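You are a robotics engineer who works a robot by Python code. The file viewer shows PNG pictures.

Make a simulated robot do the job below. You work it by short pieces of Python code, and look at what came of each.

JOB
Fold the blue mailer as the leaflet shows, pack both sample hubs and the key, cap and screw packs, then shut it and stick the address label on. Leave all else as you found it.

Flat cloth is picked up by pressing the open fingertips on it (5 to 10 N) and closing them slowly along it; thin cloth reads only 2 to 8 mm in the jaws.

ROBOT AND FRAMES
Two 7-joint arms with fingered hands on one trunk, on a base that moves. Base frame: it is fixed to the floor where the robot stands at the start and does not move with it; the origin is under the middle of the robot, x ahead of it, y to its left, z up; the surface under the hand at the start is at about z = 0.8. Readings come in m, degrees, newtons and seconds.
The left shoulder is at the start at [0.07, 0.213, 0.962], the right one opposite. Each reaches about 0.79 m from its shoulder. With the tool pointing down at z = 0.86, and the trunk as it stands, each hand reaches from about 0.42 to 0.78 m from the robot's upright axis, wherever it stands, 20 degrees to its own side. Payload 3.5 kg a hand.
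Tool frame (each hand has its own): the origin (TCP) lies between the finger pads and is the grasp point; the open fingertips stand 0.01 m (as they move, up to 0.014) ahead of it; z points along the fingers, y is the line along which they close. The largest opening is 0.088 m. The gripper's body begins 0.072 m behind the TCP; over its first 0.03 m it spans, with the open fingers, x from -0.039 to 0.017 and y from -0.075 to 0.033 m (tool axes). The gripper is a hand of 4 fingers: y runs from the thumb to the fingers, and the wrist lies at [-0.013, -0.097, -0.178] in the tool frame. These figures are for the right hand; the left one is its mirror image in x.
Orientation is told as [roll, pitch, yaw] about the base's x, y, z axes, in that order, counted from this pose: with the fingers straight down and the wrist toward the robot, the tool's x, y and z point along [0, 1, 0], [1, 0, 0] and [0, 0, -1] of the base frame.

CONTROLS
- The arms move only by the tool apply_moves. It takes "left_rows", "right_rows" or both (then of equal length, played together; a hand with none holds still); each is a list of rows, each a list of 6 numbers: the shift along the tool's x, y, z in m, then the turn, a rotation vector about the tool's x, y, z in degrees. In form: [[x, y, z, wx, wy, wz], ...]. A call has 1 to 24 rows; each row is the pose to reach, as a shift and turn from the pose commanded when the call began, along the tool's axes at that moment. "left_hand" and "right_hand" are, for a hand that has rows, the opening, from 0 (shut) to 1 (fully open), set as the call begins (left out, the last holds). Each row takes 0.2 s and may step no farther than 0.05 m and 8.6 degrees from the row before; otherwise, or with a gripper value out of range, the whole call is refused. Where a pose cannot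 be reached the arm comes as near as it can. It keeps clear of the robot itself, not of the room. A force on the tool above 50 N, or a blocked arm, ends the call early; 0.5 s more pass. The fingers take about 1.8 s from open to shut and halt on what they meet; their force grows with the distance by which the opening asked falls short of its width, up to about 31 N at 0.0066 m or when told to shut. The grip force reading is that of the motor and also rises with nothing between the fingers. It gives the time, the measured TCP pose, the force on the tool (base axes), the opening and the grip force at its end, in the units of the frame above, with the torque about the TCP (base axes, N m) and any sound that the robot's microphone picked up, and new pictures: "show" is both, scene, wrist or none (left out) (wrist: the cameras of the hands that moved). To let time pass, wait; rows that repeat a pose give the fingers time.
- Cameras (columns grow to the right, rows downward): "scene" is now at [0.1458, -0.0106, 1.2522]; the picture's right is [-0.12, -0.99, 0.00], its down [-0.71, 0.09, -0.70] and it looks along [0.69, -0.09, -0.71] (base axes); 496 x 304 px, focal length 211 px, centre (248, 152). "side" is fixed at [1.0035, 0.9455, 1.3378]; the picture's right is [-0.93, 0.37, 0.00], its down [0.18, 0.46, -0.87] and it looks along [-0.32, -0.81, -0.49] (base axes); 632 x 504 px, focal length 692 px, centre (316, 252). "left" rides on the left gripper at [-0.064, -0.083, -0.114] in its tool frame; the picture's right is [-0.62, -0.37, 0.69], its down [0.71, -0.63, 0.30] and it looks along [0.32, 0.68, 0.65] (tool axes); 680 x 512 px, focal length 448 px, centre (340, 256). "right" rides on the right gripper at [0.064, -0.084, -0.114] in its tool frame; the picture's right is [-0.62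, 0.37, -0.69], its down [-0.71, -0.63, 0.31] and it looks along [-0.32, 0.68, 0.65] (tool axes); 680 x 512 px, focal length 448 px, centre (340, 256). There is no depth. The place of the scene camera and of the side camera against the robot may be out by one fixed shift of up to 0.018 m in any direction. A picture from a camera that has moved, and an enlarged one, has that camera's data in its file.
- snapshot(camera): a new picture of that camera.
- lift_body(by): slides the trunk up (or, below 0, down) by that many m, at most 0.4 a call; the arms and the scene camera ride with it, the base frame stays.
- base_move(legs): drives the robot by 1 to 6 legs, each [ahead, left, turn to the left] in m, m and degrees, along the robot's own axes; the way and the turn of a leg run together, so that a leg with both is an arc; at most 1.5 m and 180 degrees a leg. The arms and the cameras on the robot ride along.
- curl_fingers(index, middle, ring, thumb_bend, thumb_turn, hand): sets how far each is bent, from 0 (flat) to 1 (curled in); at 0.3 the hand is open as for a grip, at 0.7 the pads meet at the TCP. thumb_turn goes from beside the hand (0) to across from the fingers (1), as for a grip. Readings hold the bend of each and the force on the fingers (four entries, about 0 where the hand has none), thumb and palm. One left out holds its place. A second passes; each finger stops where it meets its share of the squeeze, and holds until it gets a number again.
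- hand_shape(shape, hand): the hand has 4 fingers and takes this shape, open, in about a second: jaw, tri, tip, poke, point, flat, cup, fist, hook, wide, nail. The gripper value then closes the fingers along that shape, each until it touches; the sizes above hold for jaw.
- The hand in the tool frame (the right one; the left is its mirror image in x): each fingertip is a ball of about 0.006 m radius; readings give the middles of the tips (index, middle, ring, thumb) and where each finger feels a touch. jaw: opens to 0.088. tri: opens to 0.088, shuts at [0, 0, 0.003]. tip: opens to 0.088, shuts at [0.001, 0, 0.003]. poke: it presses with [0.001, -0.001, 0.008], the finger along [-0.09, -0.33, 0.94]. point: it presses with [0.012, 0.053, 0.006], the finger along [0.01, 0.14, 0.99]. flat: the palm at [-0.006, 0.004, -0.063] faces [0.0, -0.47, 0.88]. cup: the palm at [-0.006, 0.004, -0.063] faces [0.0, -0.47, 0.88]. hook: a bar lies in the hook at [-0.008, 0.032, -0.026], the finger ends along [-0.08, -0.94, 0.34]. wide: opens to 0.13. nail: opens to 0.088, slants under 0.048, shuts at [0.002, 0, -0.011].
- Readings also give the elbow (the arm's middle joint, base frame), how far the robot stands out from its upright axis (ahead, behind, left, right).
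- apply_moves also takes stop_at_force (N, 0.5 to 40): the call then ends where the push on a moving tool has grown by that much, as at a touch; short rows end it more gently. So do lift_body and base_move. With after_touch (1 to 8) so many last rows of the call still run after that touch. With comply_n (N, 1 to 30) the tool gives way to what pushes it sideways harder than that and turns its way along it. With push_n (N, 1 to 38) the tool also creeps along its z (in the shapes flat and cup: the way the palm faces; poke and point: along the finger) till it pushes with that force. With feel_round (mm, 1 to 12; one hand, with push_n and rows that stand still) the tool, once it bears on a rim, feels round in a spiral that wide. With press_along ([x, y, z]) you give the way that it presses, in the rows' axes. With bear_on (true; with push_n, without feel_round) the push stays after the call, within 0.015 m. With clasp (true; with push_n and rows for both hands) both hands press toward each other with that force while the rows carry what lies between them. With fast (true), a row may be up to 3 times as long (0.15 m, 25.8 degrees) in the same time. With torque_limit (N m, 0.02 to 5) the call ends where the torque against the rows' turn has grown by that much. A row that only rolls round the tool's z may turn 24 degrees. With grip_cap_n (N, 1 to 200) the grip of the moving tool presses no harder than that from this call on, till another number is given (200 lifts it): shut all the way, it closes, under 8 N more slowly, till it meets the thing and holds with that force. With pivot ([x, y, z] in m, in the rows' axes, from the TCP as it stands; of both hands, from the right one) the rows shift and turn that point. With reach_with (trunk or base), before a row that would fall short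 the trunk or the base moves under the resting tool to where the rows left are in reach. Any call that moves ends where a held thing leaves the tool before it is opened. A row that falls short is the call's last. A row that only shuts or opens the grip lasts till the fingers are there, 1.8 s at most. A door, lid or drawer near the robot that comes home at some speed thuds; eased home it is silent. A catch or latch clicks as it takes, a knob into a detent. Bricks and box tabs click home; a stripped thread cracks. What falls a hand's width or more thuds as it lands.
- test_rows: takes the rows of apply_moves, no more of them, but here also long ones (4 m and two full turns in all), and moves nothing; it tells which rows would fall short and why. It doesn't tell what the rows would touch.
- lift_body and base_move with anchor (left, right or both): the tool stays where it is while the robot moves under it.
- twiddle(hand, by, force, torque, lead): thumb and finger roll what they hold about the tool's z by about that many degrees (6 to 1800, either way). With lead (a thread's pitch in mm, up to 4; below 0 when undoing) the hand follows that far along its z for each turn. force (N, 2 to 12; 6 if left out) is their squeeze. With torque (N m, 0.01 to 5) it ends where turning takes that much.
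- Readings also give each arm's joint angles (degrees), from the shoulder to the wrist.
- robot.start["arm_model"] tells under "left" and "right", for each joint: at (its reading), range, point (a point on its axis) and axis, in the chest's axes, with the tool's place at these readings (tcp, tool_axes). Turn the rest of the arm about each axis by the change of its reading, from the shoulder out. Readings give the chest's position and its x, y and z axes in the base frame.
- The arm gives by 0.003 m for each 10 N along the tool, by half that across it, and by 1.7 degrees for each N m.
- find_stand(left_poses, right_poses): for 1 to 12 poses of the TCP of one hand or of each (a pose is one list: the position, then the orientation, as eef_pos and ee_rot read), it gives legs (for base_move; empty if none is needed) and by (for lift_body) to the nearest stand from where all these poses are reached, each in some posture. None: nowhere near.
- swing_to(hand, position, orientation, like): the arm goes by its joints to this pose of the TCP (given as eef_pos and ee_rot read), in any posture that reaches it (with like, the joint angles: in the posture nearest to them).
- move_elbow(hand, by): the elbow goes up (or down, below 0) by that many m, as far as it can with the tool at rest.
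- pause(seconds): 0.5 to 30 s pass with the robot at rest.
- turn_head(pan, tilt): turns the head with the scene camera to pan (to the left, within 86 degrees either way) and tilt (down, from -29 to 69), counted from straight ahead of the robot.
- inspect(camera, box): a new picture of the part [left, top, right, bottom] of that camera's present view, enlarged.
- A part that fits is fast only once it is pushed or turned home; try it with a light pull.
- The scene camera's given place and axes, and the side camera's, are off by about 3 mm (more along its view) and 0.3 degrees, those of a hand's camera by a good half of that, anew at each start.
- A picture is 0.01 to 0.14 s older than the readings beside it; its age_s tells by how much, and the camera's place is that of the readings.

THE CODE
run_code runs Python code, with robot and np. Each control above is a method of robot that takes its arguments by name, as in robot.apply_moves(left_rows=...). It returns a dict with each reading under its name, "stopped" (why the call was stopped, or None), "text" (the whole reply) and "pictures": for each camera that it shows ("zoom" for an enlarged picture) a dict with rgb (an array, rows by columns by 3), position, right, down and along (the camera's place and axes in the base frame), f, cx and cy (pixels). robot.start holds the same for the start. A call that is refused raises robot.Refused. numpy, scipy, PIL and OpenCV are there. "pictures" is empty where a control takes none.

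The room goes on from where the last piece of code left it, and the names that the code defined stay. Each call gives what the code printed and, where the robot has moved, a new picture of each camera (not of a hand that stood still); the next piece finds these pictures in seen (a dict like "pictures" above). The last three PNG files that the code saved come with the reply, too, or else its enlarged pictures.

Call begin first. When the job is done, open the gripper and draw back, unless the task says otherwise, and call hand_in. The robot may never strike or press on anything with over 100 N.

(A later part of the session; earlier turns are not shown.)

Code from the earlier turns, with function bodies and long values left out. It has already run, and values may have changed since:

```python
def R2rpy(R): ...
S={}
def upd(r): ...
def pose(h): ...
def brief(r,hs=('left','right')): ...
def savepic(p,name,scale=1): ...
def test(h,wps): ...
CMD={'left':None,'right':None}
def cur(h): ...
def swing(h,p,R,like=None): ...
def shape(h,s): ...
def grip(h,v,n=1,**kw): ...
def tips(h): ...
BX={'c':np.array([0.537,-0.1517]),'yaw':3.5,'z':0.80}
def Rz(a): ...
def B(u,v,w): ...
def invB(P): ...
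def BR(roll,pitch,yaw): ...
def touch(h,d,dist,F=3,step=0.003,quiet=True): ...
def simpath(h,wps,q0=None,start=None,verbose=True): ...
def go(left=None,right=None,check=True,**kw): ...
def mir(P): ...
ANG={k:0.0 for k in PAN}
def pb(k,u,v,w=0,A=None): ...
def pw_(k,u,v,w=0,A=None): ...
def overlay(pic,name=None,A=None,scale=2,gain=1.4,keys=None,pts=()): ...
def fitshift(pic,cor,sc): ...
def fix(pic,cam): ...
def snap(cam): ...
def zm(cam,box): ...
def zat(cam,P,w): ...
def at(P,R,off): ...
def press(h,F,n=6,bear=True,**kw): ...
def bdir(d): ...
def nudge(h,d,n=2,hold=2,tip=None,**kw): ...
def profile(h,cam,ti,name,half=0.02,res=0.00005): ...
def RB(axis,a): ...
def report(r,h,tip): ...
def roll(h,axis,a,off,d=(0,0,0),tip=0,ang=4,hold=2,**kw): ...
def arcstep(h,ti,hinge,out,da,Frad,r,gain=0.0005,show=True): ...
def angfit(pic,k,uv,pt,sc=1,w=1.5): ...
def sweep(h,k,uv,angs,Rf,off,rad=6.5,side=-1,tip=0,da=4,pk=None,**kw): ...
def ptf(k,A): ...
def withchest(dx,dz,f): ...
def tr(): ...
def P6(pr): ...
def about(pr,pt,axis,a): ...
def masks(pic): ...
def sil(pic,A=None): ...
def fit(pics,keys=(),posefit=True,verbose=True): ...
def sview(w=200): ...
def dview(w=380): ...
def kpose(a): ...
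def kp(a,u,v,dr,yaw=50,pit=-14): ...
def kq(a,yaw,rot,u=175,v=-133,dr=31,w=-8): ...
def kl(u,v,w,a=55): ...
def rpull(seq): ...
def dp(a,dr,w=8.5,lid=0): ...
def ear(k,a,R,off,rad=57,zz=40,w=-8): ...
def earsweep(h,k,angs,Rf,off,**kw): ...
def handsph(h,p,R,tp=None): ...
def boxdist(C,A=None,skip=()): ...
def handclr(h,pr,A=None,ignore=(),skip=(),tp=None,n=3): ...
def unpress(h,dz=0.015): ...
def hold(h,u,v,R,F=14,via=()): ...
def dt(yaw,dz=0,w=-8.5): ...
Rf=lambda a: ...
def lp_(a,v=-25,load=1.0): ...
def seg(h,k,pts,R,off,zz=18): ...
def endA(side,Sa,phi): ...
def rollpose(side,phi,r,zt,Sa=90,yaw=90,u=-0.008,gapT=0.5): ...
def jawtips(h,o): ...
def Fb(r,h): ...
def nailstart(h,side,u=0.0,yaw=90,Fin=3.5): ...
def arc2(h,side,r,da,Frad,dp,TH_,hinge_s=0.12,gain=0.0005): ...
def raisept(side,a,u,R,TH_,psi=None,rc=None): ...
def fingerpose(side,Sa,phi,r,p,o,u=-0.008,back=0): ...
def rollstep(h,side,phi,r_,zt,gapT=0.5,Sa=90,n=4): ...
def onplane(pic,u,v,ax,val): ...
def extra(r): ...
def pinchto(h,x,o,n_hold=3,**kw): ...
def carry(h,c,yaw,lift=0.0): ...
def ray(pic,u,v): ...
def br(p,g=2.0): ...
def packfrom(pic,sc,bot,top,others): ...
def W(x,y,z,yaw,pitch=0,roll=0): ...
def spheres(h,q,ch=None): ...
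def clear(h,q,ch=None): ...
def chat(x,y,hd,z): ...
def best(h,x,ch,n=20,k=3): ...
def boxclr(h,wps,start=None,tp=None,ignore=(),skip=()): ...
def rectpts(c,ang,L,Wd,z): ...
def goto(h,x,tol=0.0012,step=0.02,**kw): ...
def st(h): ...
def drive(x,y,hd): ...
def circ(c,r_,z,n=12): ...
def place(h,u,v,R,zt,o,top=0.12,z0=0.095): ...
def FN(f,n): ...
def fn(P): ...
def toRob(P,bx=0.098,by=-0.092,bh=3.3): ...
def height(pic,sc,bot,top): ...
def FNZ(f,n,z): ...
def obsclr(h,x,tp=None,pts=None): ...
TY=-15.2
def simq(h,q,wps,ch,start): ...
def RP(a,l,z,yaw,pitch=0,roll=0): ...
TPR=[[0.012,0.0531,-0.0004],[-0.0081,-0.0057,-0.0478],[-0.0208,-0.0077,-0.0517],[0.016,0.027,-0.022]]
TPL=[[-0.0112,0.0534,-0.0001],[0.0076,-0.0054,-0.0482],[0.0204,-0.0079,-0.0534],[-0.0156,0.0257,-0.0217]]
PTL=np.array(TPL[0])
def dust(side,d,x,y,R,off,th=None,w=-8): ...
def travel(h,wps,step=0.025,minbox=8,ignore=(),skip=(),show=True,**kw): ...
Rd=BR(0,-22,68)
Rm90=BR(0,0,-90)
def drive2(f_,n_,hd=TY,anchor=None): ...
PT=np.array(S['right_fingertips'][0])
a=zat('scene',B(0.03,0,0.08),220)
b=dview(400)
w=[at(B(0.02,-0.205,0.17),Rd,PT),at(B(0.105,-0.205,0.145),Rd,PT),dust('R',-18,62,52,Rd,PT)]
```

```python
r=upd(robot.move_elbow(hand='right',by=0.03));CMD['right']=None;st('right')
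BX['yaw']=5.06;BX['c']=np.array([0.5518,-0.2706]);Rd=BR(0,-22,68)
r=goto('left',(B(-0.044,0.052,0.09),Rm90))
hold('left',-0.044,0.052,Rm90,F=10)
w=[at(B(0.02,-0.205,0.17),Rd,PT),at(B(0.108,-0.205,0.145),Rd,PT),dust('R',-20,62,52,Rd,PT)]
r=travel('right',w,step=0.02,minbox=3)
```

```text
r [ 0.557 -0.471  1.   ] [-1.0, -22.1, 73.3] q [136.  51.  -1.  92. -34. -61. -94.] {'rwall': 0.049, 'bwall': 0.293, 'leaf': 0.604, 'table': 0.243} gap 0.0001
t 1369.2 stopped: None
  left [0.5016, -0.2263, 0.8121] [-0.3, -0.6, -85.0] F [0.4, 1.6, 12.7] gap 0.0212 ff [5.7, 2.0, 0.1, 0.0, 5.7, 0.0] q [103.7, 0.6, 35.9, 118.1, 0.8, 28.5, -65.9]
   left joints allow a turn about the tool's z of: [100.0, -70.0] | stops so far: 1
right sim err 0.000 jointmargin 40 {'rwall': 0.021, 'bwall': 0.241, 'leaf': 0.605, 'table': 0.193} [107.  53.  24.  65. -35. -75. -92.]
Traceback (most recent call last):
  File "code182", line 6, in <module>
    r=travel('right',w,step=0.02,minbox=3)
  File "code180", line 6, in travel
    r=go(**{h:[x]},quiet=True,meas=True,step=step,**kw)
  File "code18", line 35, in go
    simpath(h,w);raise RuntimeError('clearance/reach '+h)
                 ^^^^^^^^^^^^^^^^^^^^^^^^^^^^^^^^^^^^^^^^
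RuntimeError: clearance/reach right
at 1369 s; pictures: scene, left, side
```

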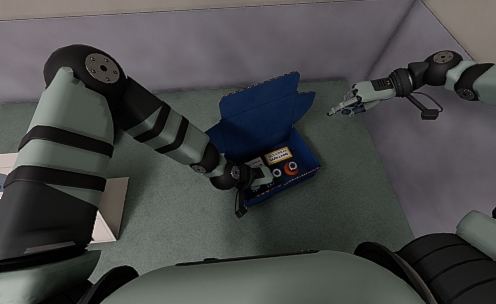

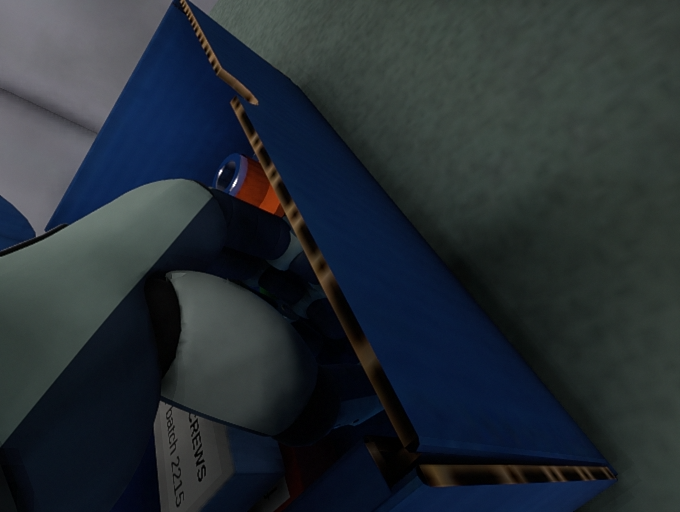

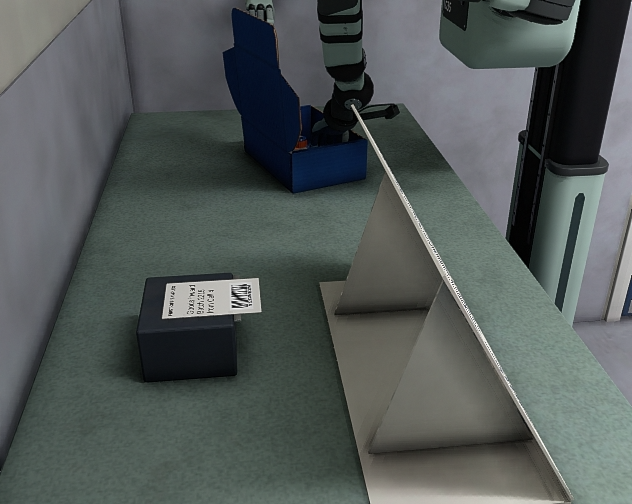

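```python
res=[]
for rl in (-15,0,15):
  for pt in (-5,-12):
    for yw in (55,70,85):
        R=BR(rl,pt,yw)
        w=[at(B(0.02,-0.195,0.17),R,PT),at(B(0.108,-0.195,0.145),R,PT)]+[dust('R',d,62,54,R,PT) for d in (-20,0,30,60,92)]
        me,wo,q=simpath('right',w,verbose=False)
        c=[handclr('right',dust('R',d,62,54,R,PT),{'DR':d},ignore=('t0',),n=1)[0] for d in (0,40,92)]
        print(rl,pt,yw,'err %.3f wall %.3f'%(me,wo['rwall']),c)
```

```text
-15 -5 55 err 0.000 wall 0.053 [(-6, 'DR', 'f0'), (-5, 'DR', 'f0'), (1, 'DR', 'f0')]
-15 -5 70 err 0.000 wall 0.053 [(-6, 'DR', 'f0'), (-4, 'DR', 'f0'), (3, 'DR', 'f0')]
-15 -5 85 err 0.000 wall 0.052 [(-6, 'DR', 'f0'), (-2, 'DR', 'f0'), (4, 'DR', 'f0')]
-15 -12 55 err 0.000 wall 0.049 [(-6, 'DR', 'f0'), (-5, 'DR', 'f0'), (3, 'DR', 'f0')]
-15 -12 70 err 0.000 wall 0.045 [(-6, 'DR', 'f0'), (-3, 'DR', 'f0'), (5, 'DR', 'f0')]
-15 -12 85 err 0.000 wall 0.046 [(-6, 'DR', 'f0'), (-1, 'DR', 'f0'), (7, 'DR', 'f0')]
0 -5 55 err 0.000 wall 0.053 [(-7, 'DR', 'f0'), (0, 'DR', 'f0'), (4, 'DR', 'f0')]
0 -5 70 err 0.000 wall 0.054 [(-6, 'DR', 'f0'), (1, 'DR', 'f0'), (4, 'DR', 'f0')]
0 -5 85 err 0.000 wall 0.054 [(-2, 'DR', 'f0'), (2, 'DR', 'f0'), (4, 'DR', 'f0')]
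0 -12 55 err 0.000 wall 0.047 [(-4, 'DR', 'f0'), (1, 'DR', 'f0'), (6, 'DR', 'f0')]
0 -12 70 err 0.000 wall 0.048 [(-3, 'DR', 'f0'), (2, 'DR', 'f0'), (7, 'DR', 'f0')]
0 -12 85 err 0.010 wall 0.051 [(-1, 'DR', 'f0'), (4, 'DR', 'f0'), (7, 'DR', 'f0')]
15 -5 55 err 0.000 wall 0.051 [(1, 'DR', 'f0'), (6, 'DR', 'f0'), (7, 'DR', 'f0')]
15 -5 70 err 0.007 wall 0.055 [(3, 'DR', 'f0'), (6, 'DR', 'f0'), (6, 'DR', 'f0')]
15 -5 85 err 0.046 wall 0.057 [(5, 'DR', 'f0'), (7, 'DR', 'f0'), (5, 'DR', 'f0')]
15 -12 55 err 0.000 wall 0.043 [(0, 'DR', 'f0'), (6, 'DR', 'f0'), (9, 'DR', 'f0')]
15 -12 70 err 0.016 wall 0.050 [(2, 'DR', 'f0'), (7, 'DR', 'f0'), (8, 'DR', 'f0')]
15 -12 85 err 0.082 wall 0.053 [(4, 'DR', 'f0'), (8, 'DR', 'f0'), (7, 'DR', 'f0')]
at 1369 s; pictures: none, as the robot has not moved
```

```python
Rd=BR(15,-5,55)
w=[at(B(0.02,-0.195,0.17),Rd,PT),at(B(0.108,-0.195,0.145),Rd,PT),dust('R',-20,62,54,Rd,PT)]
r=travel('right',w,step=0.02,minbox=3)
def dsweep(h,side,segs,R,off,x=62,y=54):
    for d0,d1 in segs:
        n=int(abs(d1-d0)/8)+2
        r=go(**{h:[dust(side,d,x,y,R,off) for d in np.linspace(d0,d1,n)[1:]]},step=0.012,hold=2,quiet=True,meas=True);print(d1,end=' ');report(r,h,0)
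        if r['stopped']:break
dsweep('right','R',[(-20,10),(10,35),(35,60),(60,88)],Rd,PT)
a=zat('scene',B(0.03,0,0.08),220);b=dview(400);overlay(a,'a.png',scale=1.5,A={'DR':88});overlay(b,'b.png',scale=1.3,A={'DR':88})
```

```text
r [ 0.666 -0.467  0.93 ] [14.8, -4.9, 60.1] q [106.  34.  22.  59. -22. -65. -73.] {'rwall': 0.123, 'bwall': 0.171, 'leaf': 0.604, 'table': 0.172} gap 0.0001
10 r tip [  83.7 -164.9  141. ] F [ 0.2 -0.1  0.1] [0.4, 0.1, 0.1, 0.1, 0.0, 0.0] 
35 r tip [  61.3 -158.3  143.2] F [ 1.2 -1.2 -0.6] [1.7, 0.0, 0.0, 0.1, 0.4, 0.0] 
60 r tip [  45.2 -145.6  143.5] F [ 2.  -3.  -0.3] [3.1, 0.1, 0.1, 0.1, 0.0, 0.0] 
88 r tip [  32.7 -123.8  145.6] F [ 2.8 -5.5  1.7] [7.4, 0.1, 0.0, 0.0, 0.3, 0.1]
at 1380 s; pictures: scene, right, side, a.png, b.png
```

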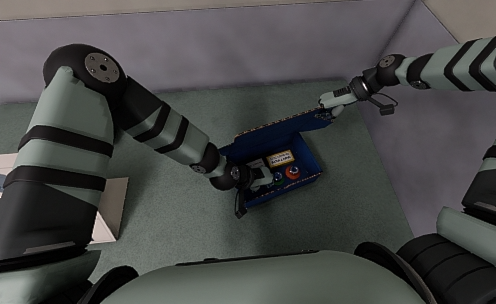

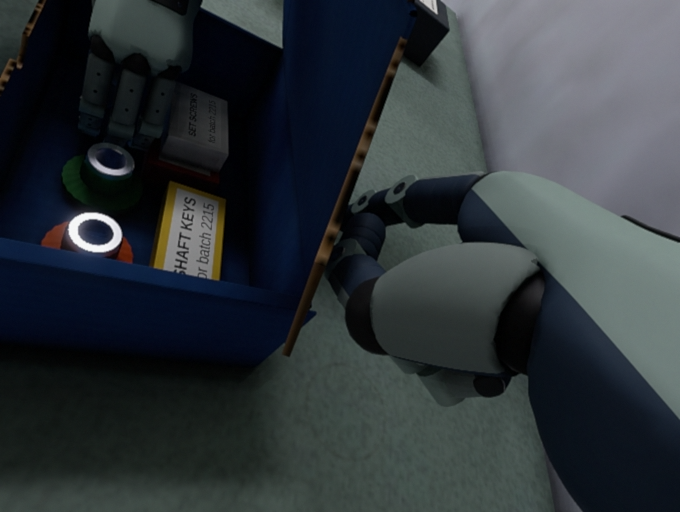

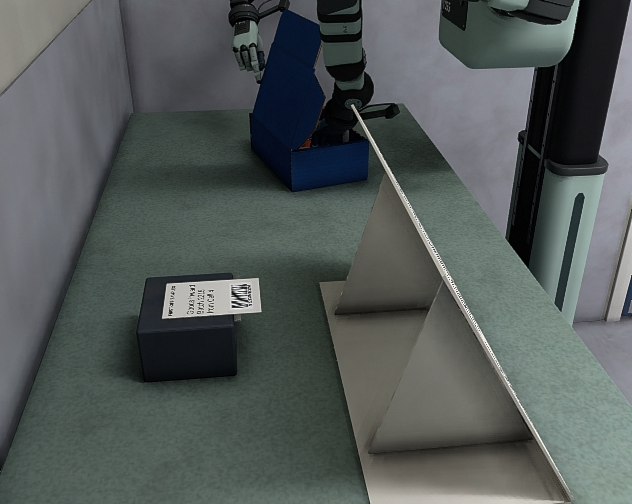

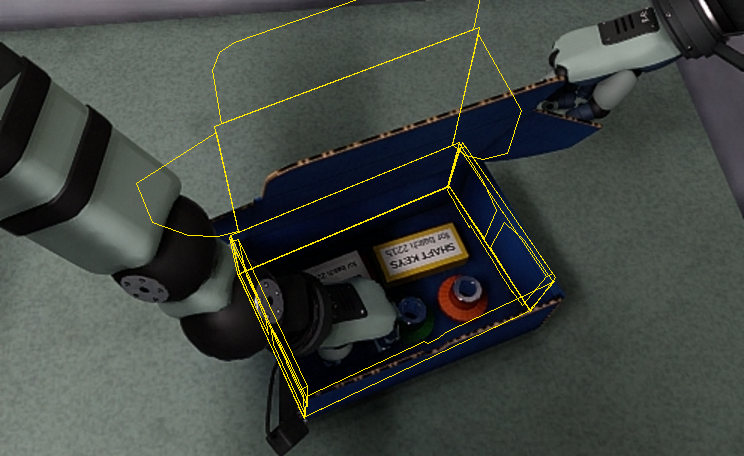

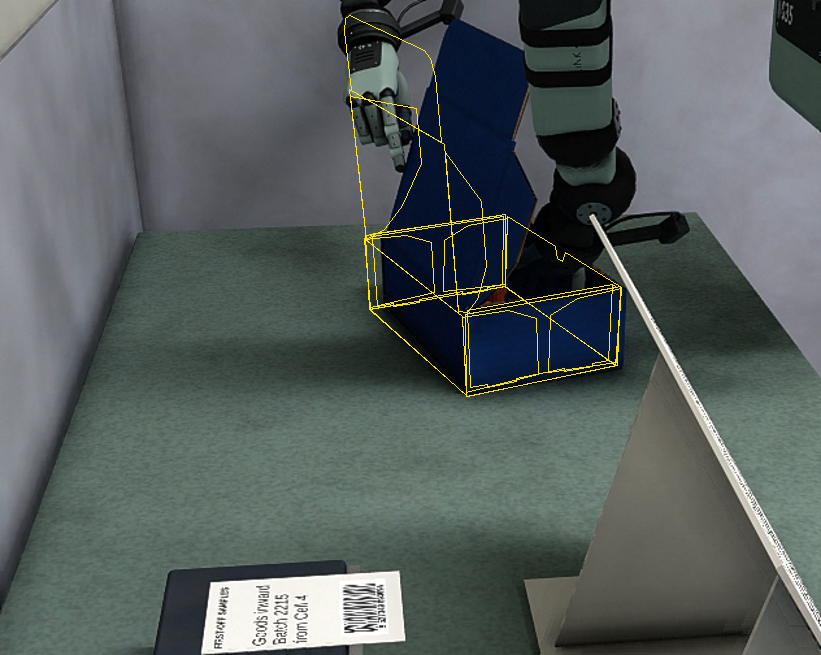

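```python
import inspect as _i
p1=zat('scene',B(0.03,0,0.08),260);p2=dview(400)
overlay(p1,'a.png',scale=1.5);overlay(p2,'b.png',scale=1.5)
savepic(snap('right'),'c.png')
```

```text
at 1380 s; pictures: a.png, b.png, c.png
```

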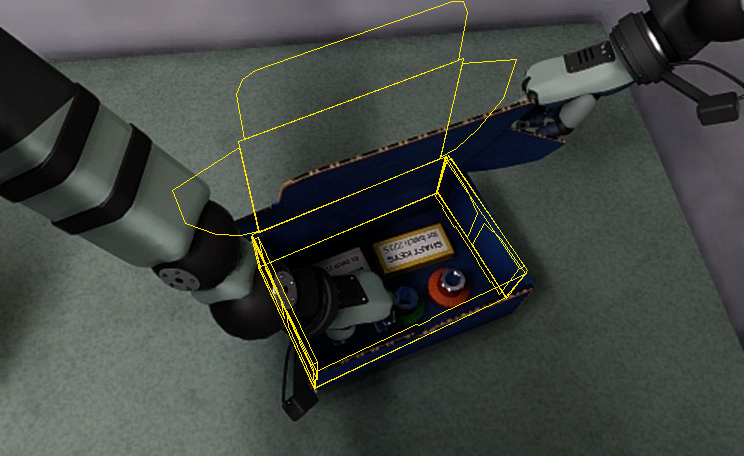

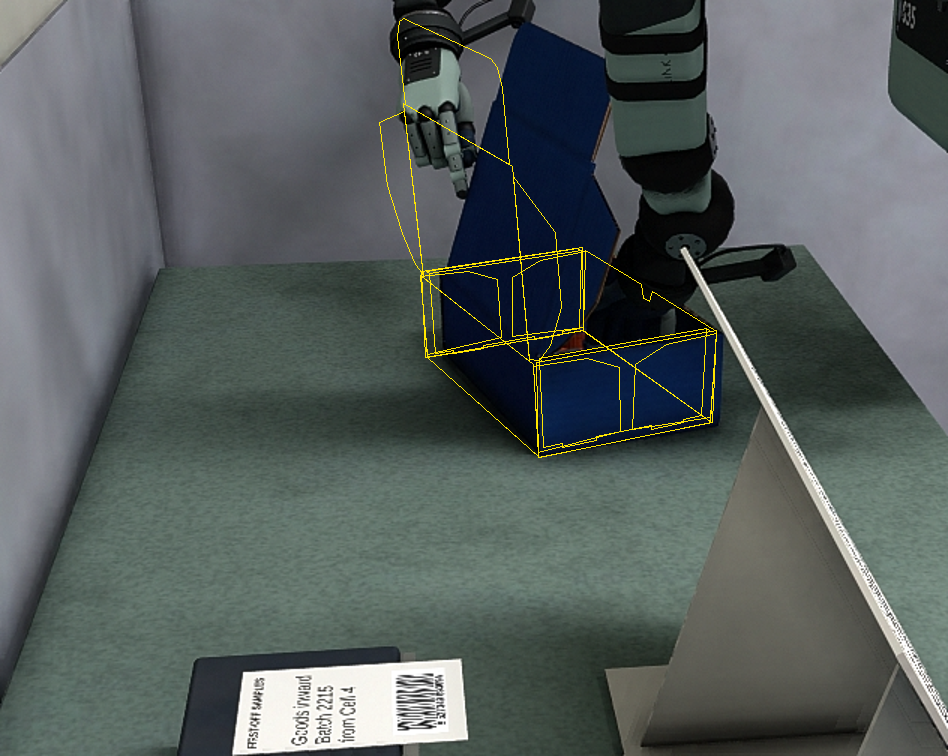

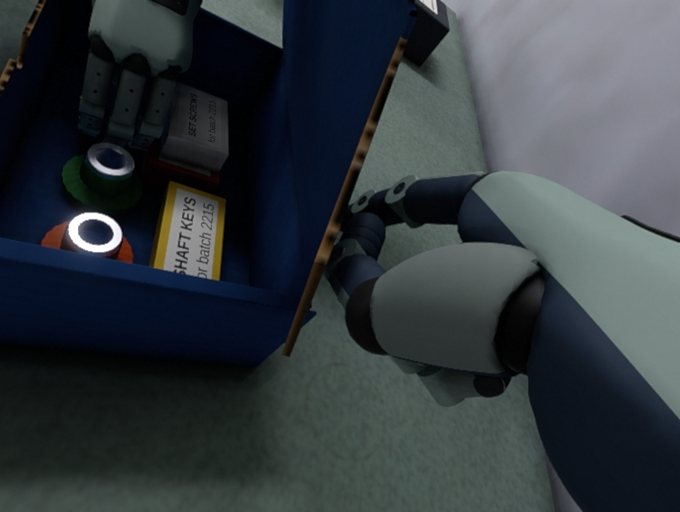

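```python
ANG['lid']=20;ANG['DR']=20
fit([p1,p2],['K','lid','DR','DL','T'])
overlay(p1,'a.png',scale=1.5)
print(invB(tips('right')), pose('right')[0], S['right_ee_rot'])
p,R=pose('right')
for i in range(3):
    r=nudge('right',[0.02,-0.004,0],n=3,hold=2,tip=0)
p1=zat('scene',B(0.03,0,0.08),260);p2=dview(400)
fit([p1,p2],['K','lid','DR','DL','T'])
overlay(p1,'b.png',scale=1.5);overlay(p2,'c.png',scale=1.5)
```

```text
fit c [ 0.5419 -0.2717] yaw 0.91 {'K': 90.8, 'lid': 19.0, 'DR': 21.9, 'DL': 11.1, 'T': -1.3} cost 1253
[[ 0.0515 -0.1202  0.1456]
 [ 0.0491 -0.1884  0.1816]
 [ 0.0604 -0.197   0.1833]
 [ 0.0398 -0.1451  0.1658]] [ 0.5812 -0.4408  0.9382] [14.8, -5.1, 60.0]
r tip [  70.6 -121.2  146.6] F [ 1.  -0.1  0. ] [0.0, 0.0, 0.1, 0.0, 0.7, 0.0] 
r tip [  90.9 -126.9  146.9] F [-0.1  0.1  0.2] [0.0, 0.0, 0.1, 0.1, 0.0, 0.0] 
r tip [ 110.6 -130.5  145.9] F [ 0.4  0.2 -0.1] [0.0, 0.0, 0.0, 0.1, 0.1, 0.0] 
fit c [ 0.5425 -0.2721] yaw 1.25 {'K': 87.7, 'lid': 9.4, 'DR': 19.6, 'DL': 18.4, 'T': 0.8} cost 1369
at 1384 s; pictures: scene, right, side, a.png, b.png, c.png
```

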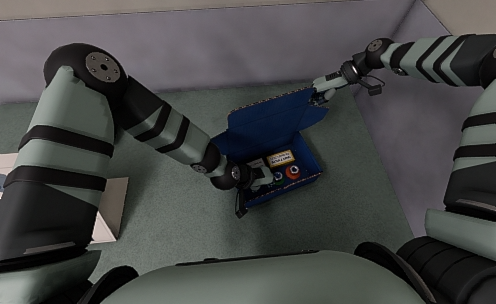

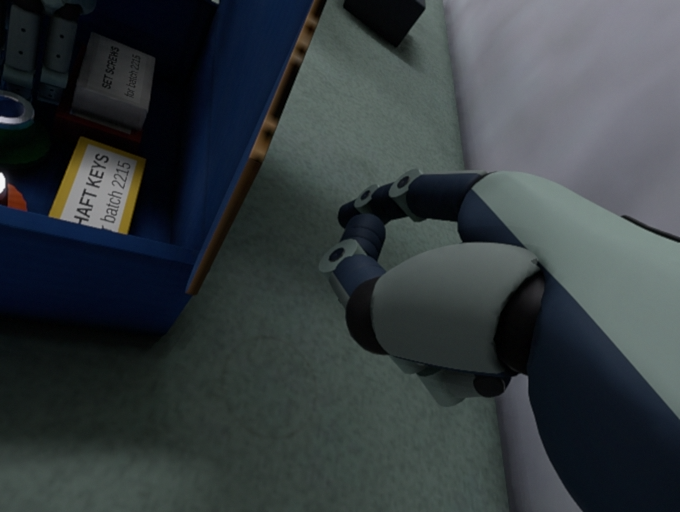

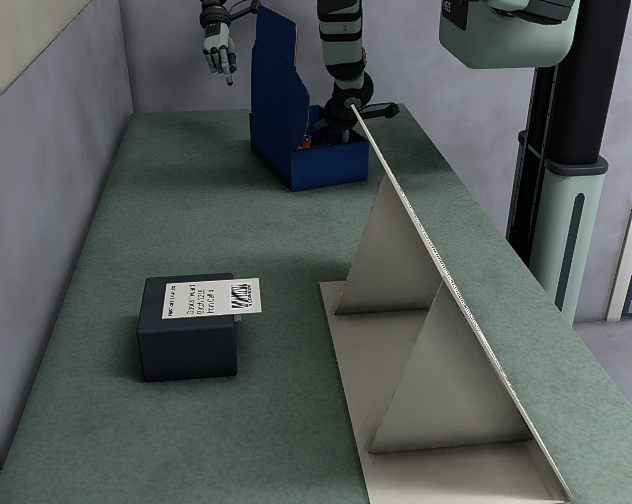

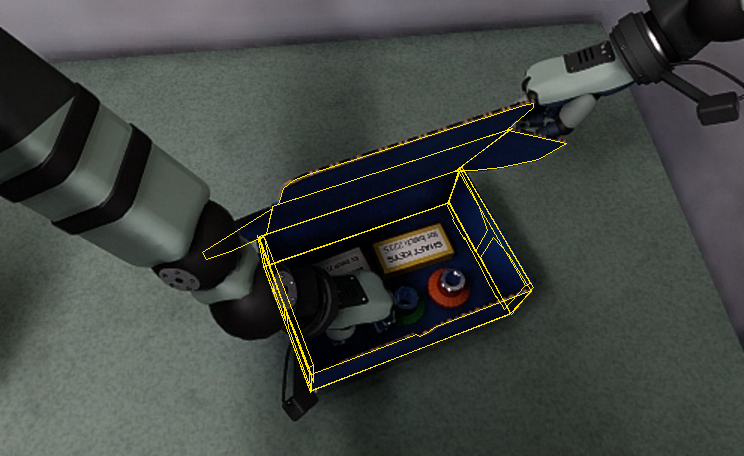

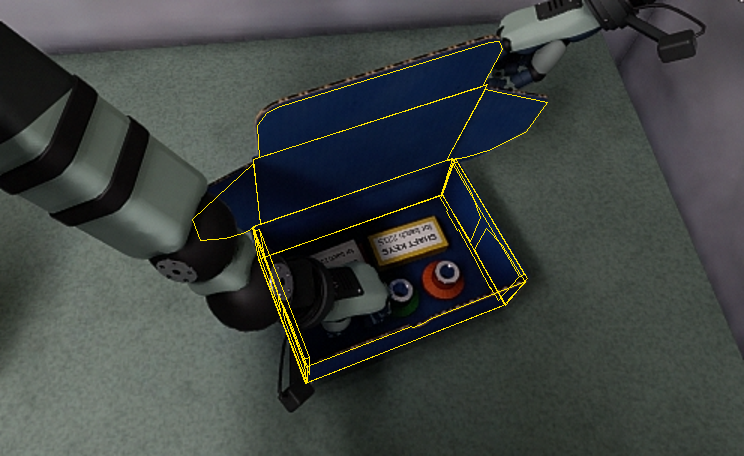

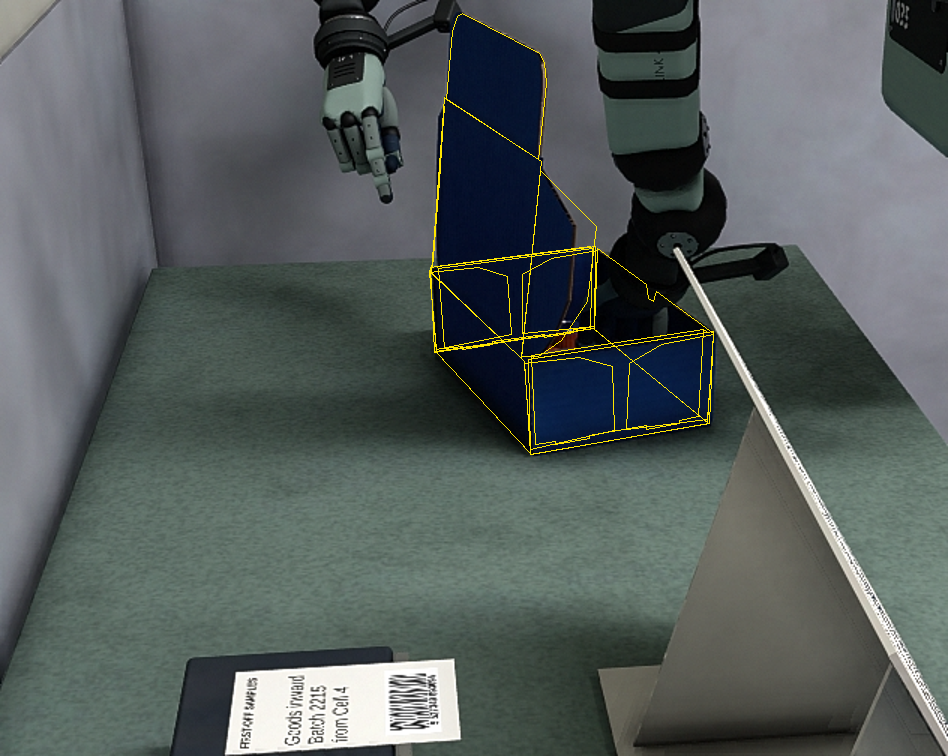

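```python
ANG['DL']=0
p3=snap('right')
fit([p1,p2],['K','lid','DR'])
print(S['chest_pos'] if 'chest_pos' in S else [k for k in S if 'chest' in k])
print(PT,PTL,TPR,TPL)
overlay(p3,'a.png',scale=1.3,gain=2)
st('left');st('right')
```

```text
fit c [ 0.5416 -0.2722] yaw 1.79 {'K': 88.0, 'lid': 9.1, 'DR': 19.7} cost 1536
['chest position', 'chest axes']
[ 0.0122  0.0511 -0.0002] [-0.0112  0.0534 -0.0001] [[0.012, 0.0531, -0.0004], [-0.0081, -0.0057, -0.0478], [-0.0208, -0.0077, -0.0517], [0.016, 0.027, -0.022]] [[-0.0112, 0.0534, -0.0001], [0.0076, -0.0054, -0.0482], [0.0204, -0.0079, -0.0534], [-0.0156, 0.0257, -0.0217]]
l [ 0.502 -0.226  0.812] [-0.3, -0.3, -85.1] q [104.   0.  36. 118.   1.  28. -65.] {'rwall': 0.472, 'bwall': 0.372, 'leaf': 0.183, 'table': 0.059} gap 0.0222
r [ 0.641 -0.452  0.936] [15.1, -5.0, 60.5] q [114.  34.  15.  71. -24. -59. -74.] {'rwall': 0.126, 'bwall': 0.199, 'leaf': 0.606, 'table': 0.178} gap 0.0805
at 1384 s; pictures: a.png
```

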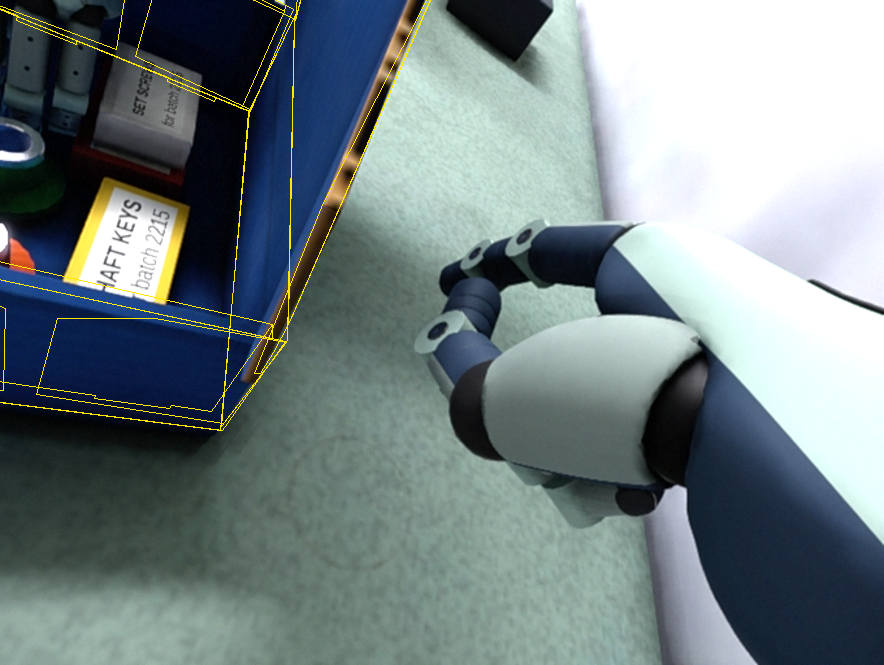

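```python
print(S['chest position'])
for rl in (0,-20,-35):
    for v in (-30,):
        R=BR(rl,0,0)
        for dz in (0,0.07):
            P=pw_('T',302.4+35,v,0,{'lid':-5})+[0,0,dz]
            for z in (S['chest position'][2],1.27):
                bx,by,bh=S['robot x, y, heading']
                o=best('left',(P,R),chat(bx,by,bh,z),n=10,k=1)
                print(rl,v,dz,round(z,2),[(round(a,3),round(m),np.round(q)) for a,m,cl,q in o])
R=BR(-20,0,0)
w=[(B(-0.044,0.052,0.15),BR(0,0,-90)),(B(-0.044,0.052,0.25),BR(0,0,-70)),(B(-0.02,0.02,0.33),BR(-20,0,-20)),(B(0.055,-0.02,0.33),R),(B(0.055,-0.03,0.26),R)]
simpath('left',w);print(test('left',w))
```

```text
[0.2011, -0.0849, 1.1847]
0 -30 0 1.18 [(0.02, 4, array([128., -19.,  69.,  77.,  80.,  -9.,  22.]))]
0 -30 0 1.27 []
0 -30 0.07 1.18 []
0 -30 0.07 1.27 [(0.02, 4, array([126., -19.,  69.,  78.,  80.,  -6.,  23.]))]
-20 -30 0 1.18 [(0.081, 16, array([133.,  -7.,  65., 100.,  62.,   2.,  43.]))]
-20 -30 0 1.27 [(0.053, 11, array([125., -12.,  57., 100.,  56.,  12.,  49.]))]
-20 -30 0.07 1.18 [(0.086, 17, array([143.,  -6.,  65.,  96.,  59.,  -9.,  40.]))]
-20 -30 0.07 1.27 [(0.071, 14, array([134.,  -9.,  62., 101.,  58.,   3.,  46.]))]
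-35 -30 0 1.18 [(0.13, 26, array([127.,   3.,  68., 110.,  58.,  20.,  50.]))]
-35 -30 0 1.27 [(0.097, 19, array([120.,  -4.,  57., 110.,  49.,  30.,  53.]))]
-35 -30 0.07 1.18 [(0.049, 10, array([160., -10.,  43., 111.,  22.,  -1.,  63.]))]
-35 -30 0.07 1.27 [(0.119, 24, array([129.,   1.,  64., 111.,  53.,  21.,  52.]))]
left sim err 0.000 jointmargin 6 {'rwall': 0.388, 'bwall': 0.321, 'leaf': 0.196, 'table': 0.085} [151. -17.  57. 108.  44.  -5.  60.]
every row is in reach
left fingertips at the last pose, as now bent (base frame): [[0.61, -0.309, 1.055], [0.61, -0.296, 1.051], [0.609, -0.281, 1.049], [0.576, -0.305, 1.054]]
at 1384 s; pictures: scene, side
```

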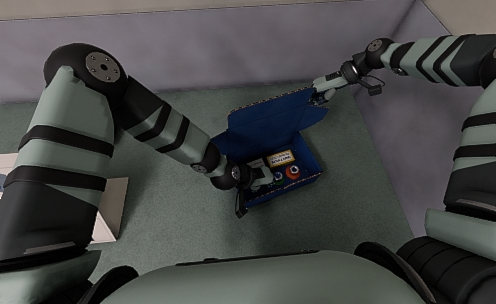

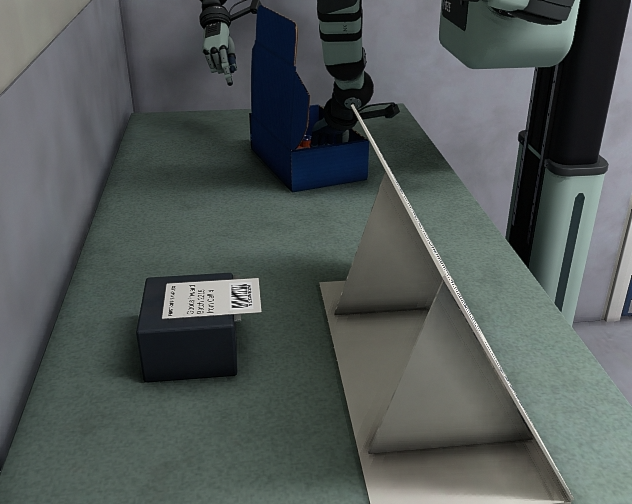

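```python
unpress('left')
travel('left',[(B(-0.044,0.052,0.15),BR(0,0,-90))],minbox=3)
r=upd(robot.lift_body(by=0.06));CMD['left']=CMD['right']=None
RL=BR(-30,0,0)
travel('left',[(B(-0.044,0.052,0.25),BR(-10,0,-60)),(B(-0.02,0.03,0.32),BR(-30,0,-20))])
shape('left','jaw');grip('left',0.7,n=3)
p1=zat('scene',B(0.03,0,0.1),300);p2=zat('side',B(0.05,0,0.13),400)
fit([p1,p2],['K','lid','DR','DL','T'])
overlay(p1,'a.png',scale=1.5);overlay(p2,'b.png',scale=1.5);print(S['chest position'])
```

```text
l [ 0.496 -0.22   0.951] [0.0, 0.2, -88.3] q [130.   7.  47. 132.  10.  14. -51.] {'rwall': 0.475, 'bwall': 0.426, 'leaf': 0.254, 'table': 0.196} gap 0.0221
l [ 0.519 -0.244  1.119] [-30.5, 1.0, -18.9] q [152.   3.  58. 139.  31.  21.  49.] {'rwall': 0.477, 'bwall': 0.399, 'leaf': 0.327, 'table': 0.35} gap 0.0221
fit c [ 0.541  -0.2724] yaw 1.34 {'K': 88.4, 'lid': 9.0, 'DR': 15.8, 'DL': 28.0, 'T': -0.1} cost 1119
[0.2011, -0.0856, 1.245]
at 1394 s; pictures: scene, right, left, side, a.png, b.png
```

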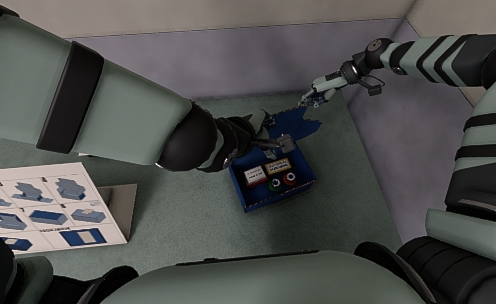

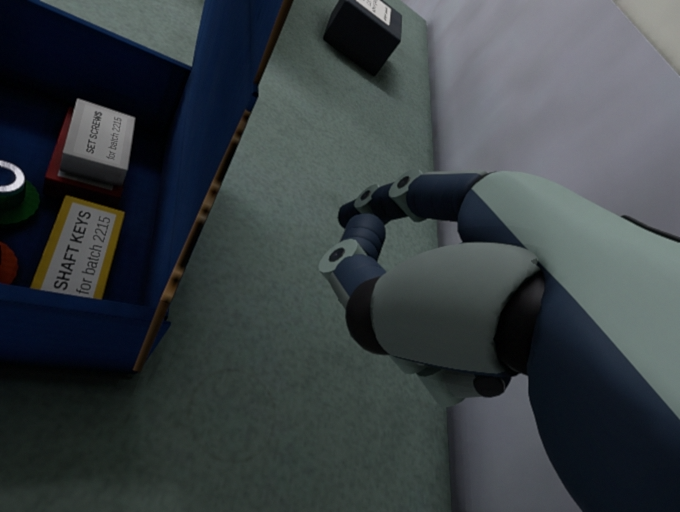

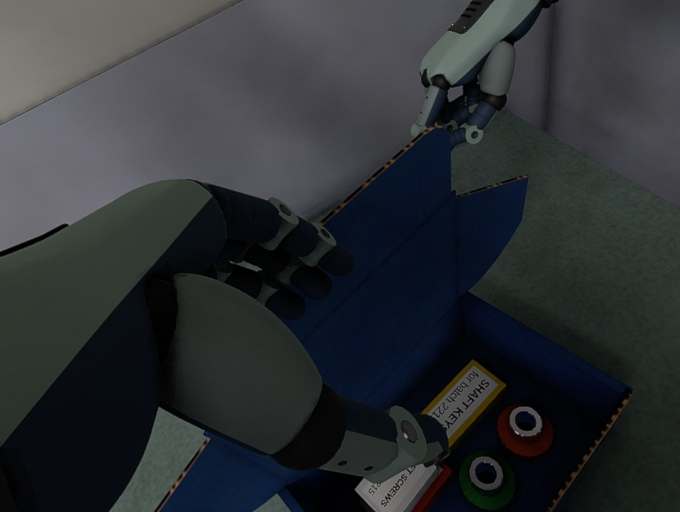

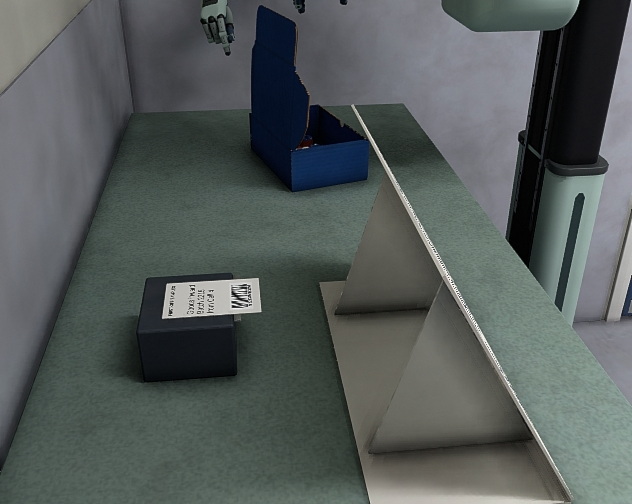

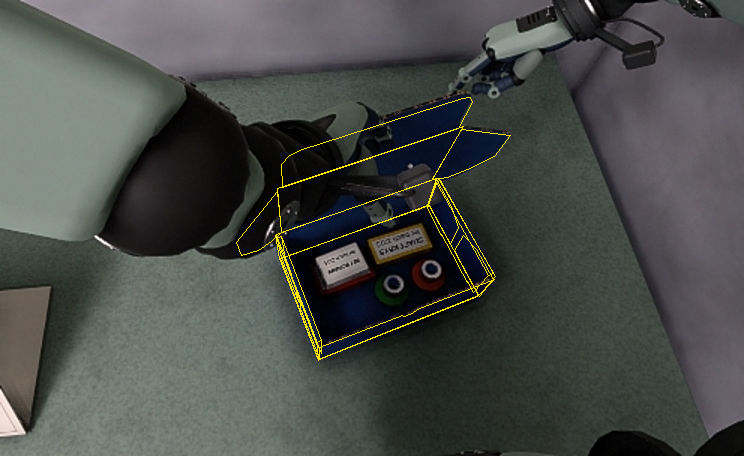

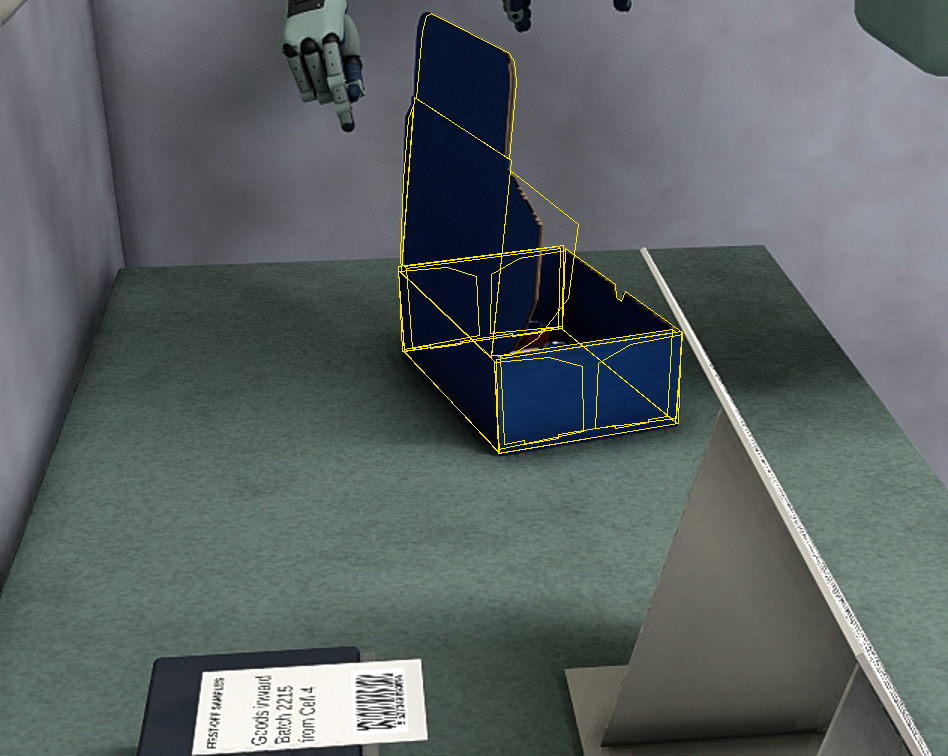

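```python
ANG['DL']=0;ANG['DR']=18;ANG['T']=0
def tot(): return ANG['K']+ANG['lid']-90
def tuckpose(r_,v,rl,A=None,w=0):
    a={**ANG,**(A or {})};th=a['K']+a['lid']+a['T']-90
    return (pw_('T',302.4+r_,v,w,A),RB([0,1,0],-th)@BR(rl,0,0))
x=tuckpose(44,-25,-30);print(invB(x[0]),R2rpy(x[1]))
print(handclr('left',x,n=4))
up=(x[0]+bdir([-0.007,0.012,0.055]),x[1])
print(boxclr('left',[up,x]))
travel('left',[up,x],minbox=5)
r=grip('left',0.0,n=8,grip_cap_n=200);brief(r,('left',));print(np.round(Fb(r,'left'),1))
```

```text
[ 0.056 -0.025  0.271] [-30.      -7.3466   1.3376]
[(25, 'T', 'f2'), (40, 'lid', 't2'), (96, 'DR', 't3'), (115, 'DL', 'f2')]
(9, 'T', 't2')
l [ 0.602 -0.296  1.07 ] [-30.5, -7.4, 1.5] q [134. -15.  60. 118.  59.  27.  69.] {'rwall': 0.416, 'bwall': 0.331, 'leaf': 0.322, 'table': 0.301} gap 0.0622
t 1400.1 stopped: None
  left [0.6019, -0.2958, 1.07] [-30.3, -7.6, 1.2] F [0.3, 1.6, 0.1] gap 0.0 ff [18.6, 6.9, 5.3, 0.0, 30.5, 0.1] q [134.6, -15.4, 59.8, 118.4, 58.9, 26.9, 68.7]
   left joints allow a turn about the tool's z of: [30.0, -10.0] | stops so far: 1
[0.2 0.1 0.1]
at 1400 s; pictures: scene, left, side
```

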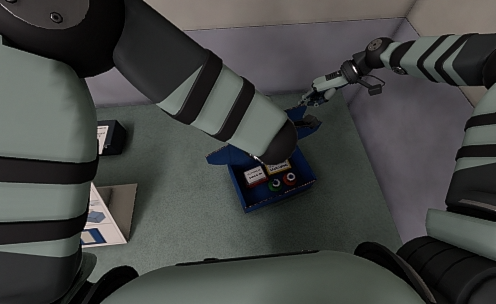

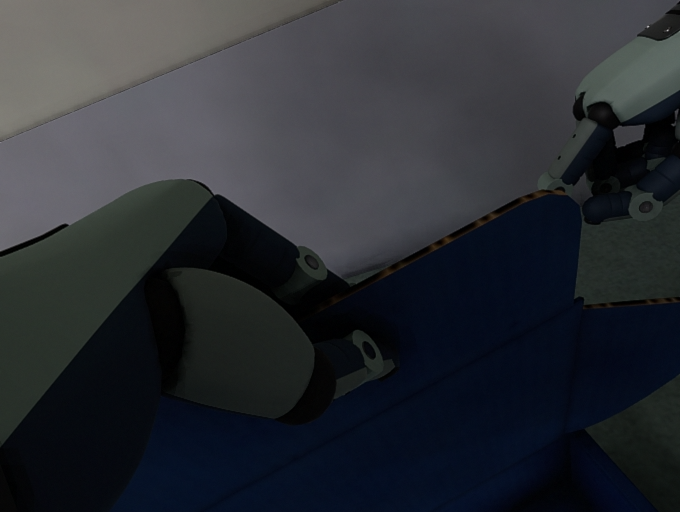

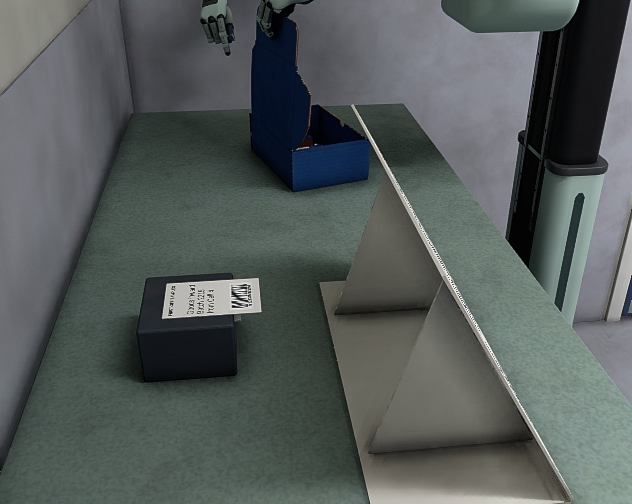

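```python
def lidhinge(): return pb('lid',153.4,0,0)
def leanlid(h,a,n=4,dz=0,**kw):
    """rotate held lid about its hinge; a>0 = forward (closing)"""
    CMD[h]=None;x=pose(h);w=[]
    for i in range(1,n+1):
        p,R=about(x,lidhinge(),[0,1,0],-a*i/n);w.append((p+[0,0,dz*i/n],R))
    r=go(**{h:w},hold=3,quiet=True,**kw);print(h[0],'F',np.round(Fb(r,h),1),np.round(invB(pose(h)[0])*1000,1),np.round(S[h+'_joint angles']),extra(r));return r
r=leanlid('left',-13,dz=-0.001)
ANG['lid']-=13
p1=zat('scene',B(0.03,0,0.1),300);p2=zat('side',B(0.05,0,0.13),400);p3=snap('right')
fit([p1,p2],['K','lid','DR'])
overlay(p2,'a.png',scale=1.5);overlay(p3,'b.png',scale=1.3,gain=2);overlay(snap('left'),'c.png',scale=1.3,gain=2.5)
```

```text
l F [-0.1  0.4  0. ] [100.6 -26.7 271.8] [130.  -3.  57. 109.  45.  14.  48.] []
fit c [ 0.5526 -0.2764] yaw 3.41 {'K': 92.0, 'lid': -4.3, 'DR': 12.6} cost 799
at 1402 s; pictures: scene, left, side, a.png, b.png, c.png
```

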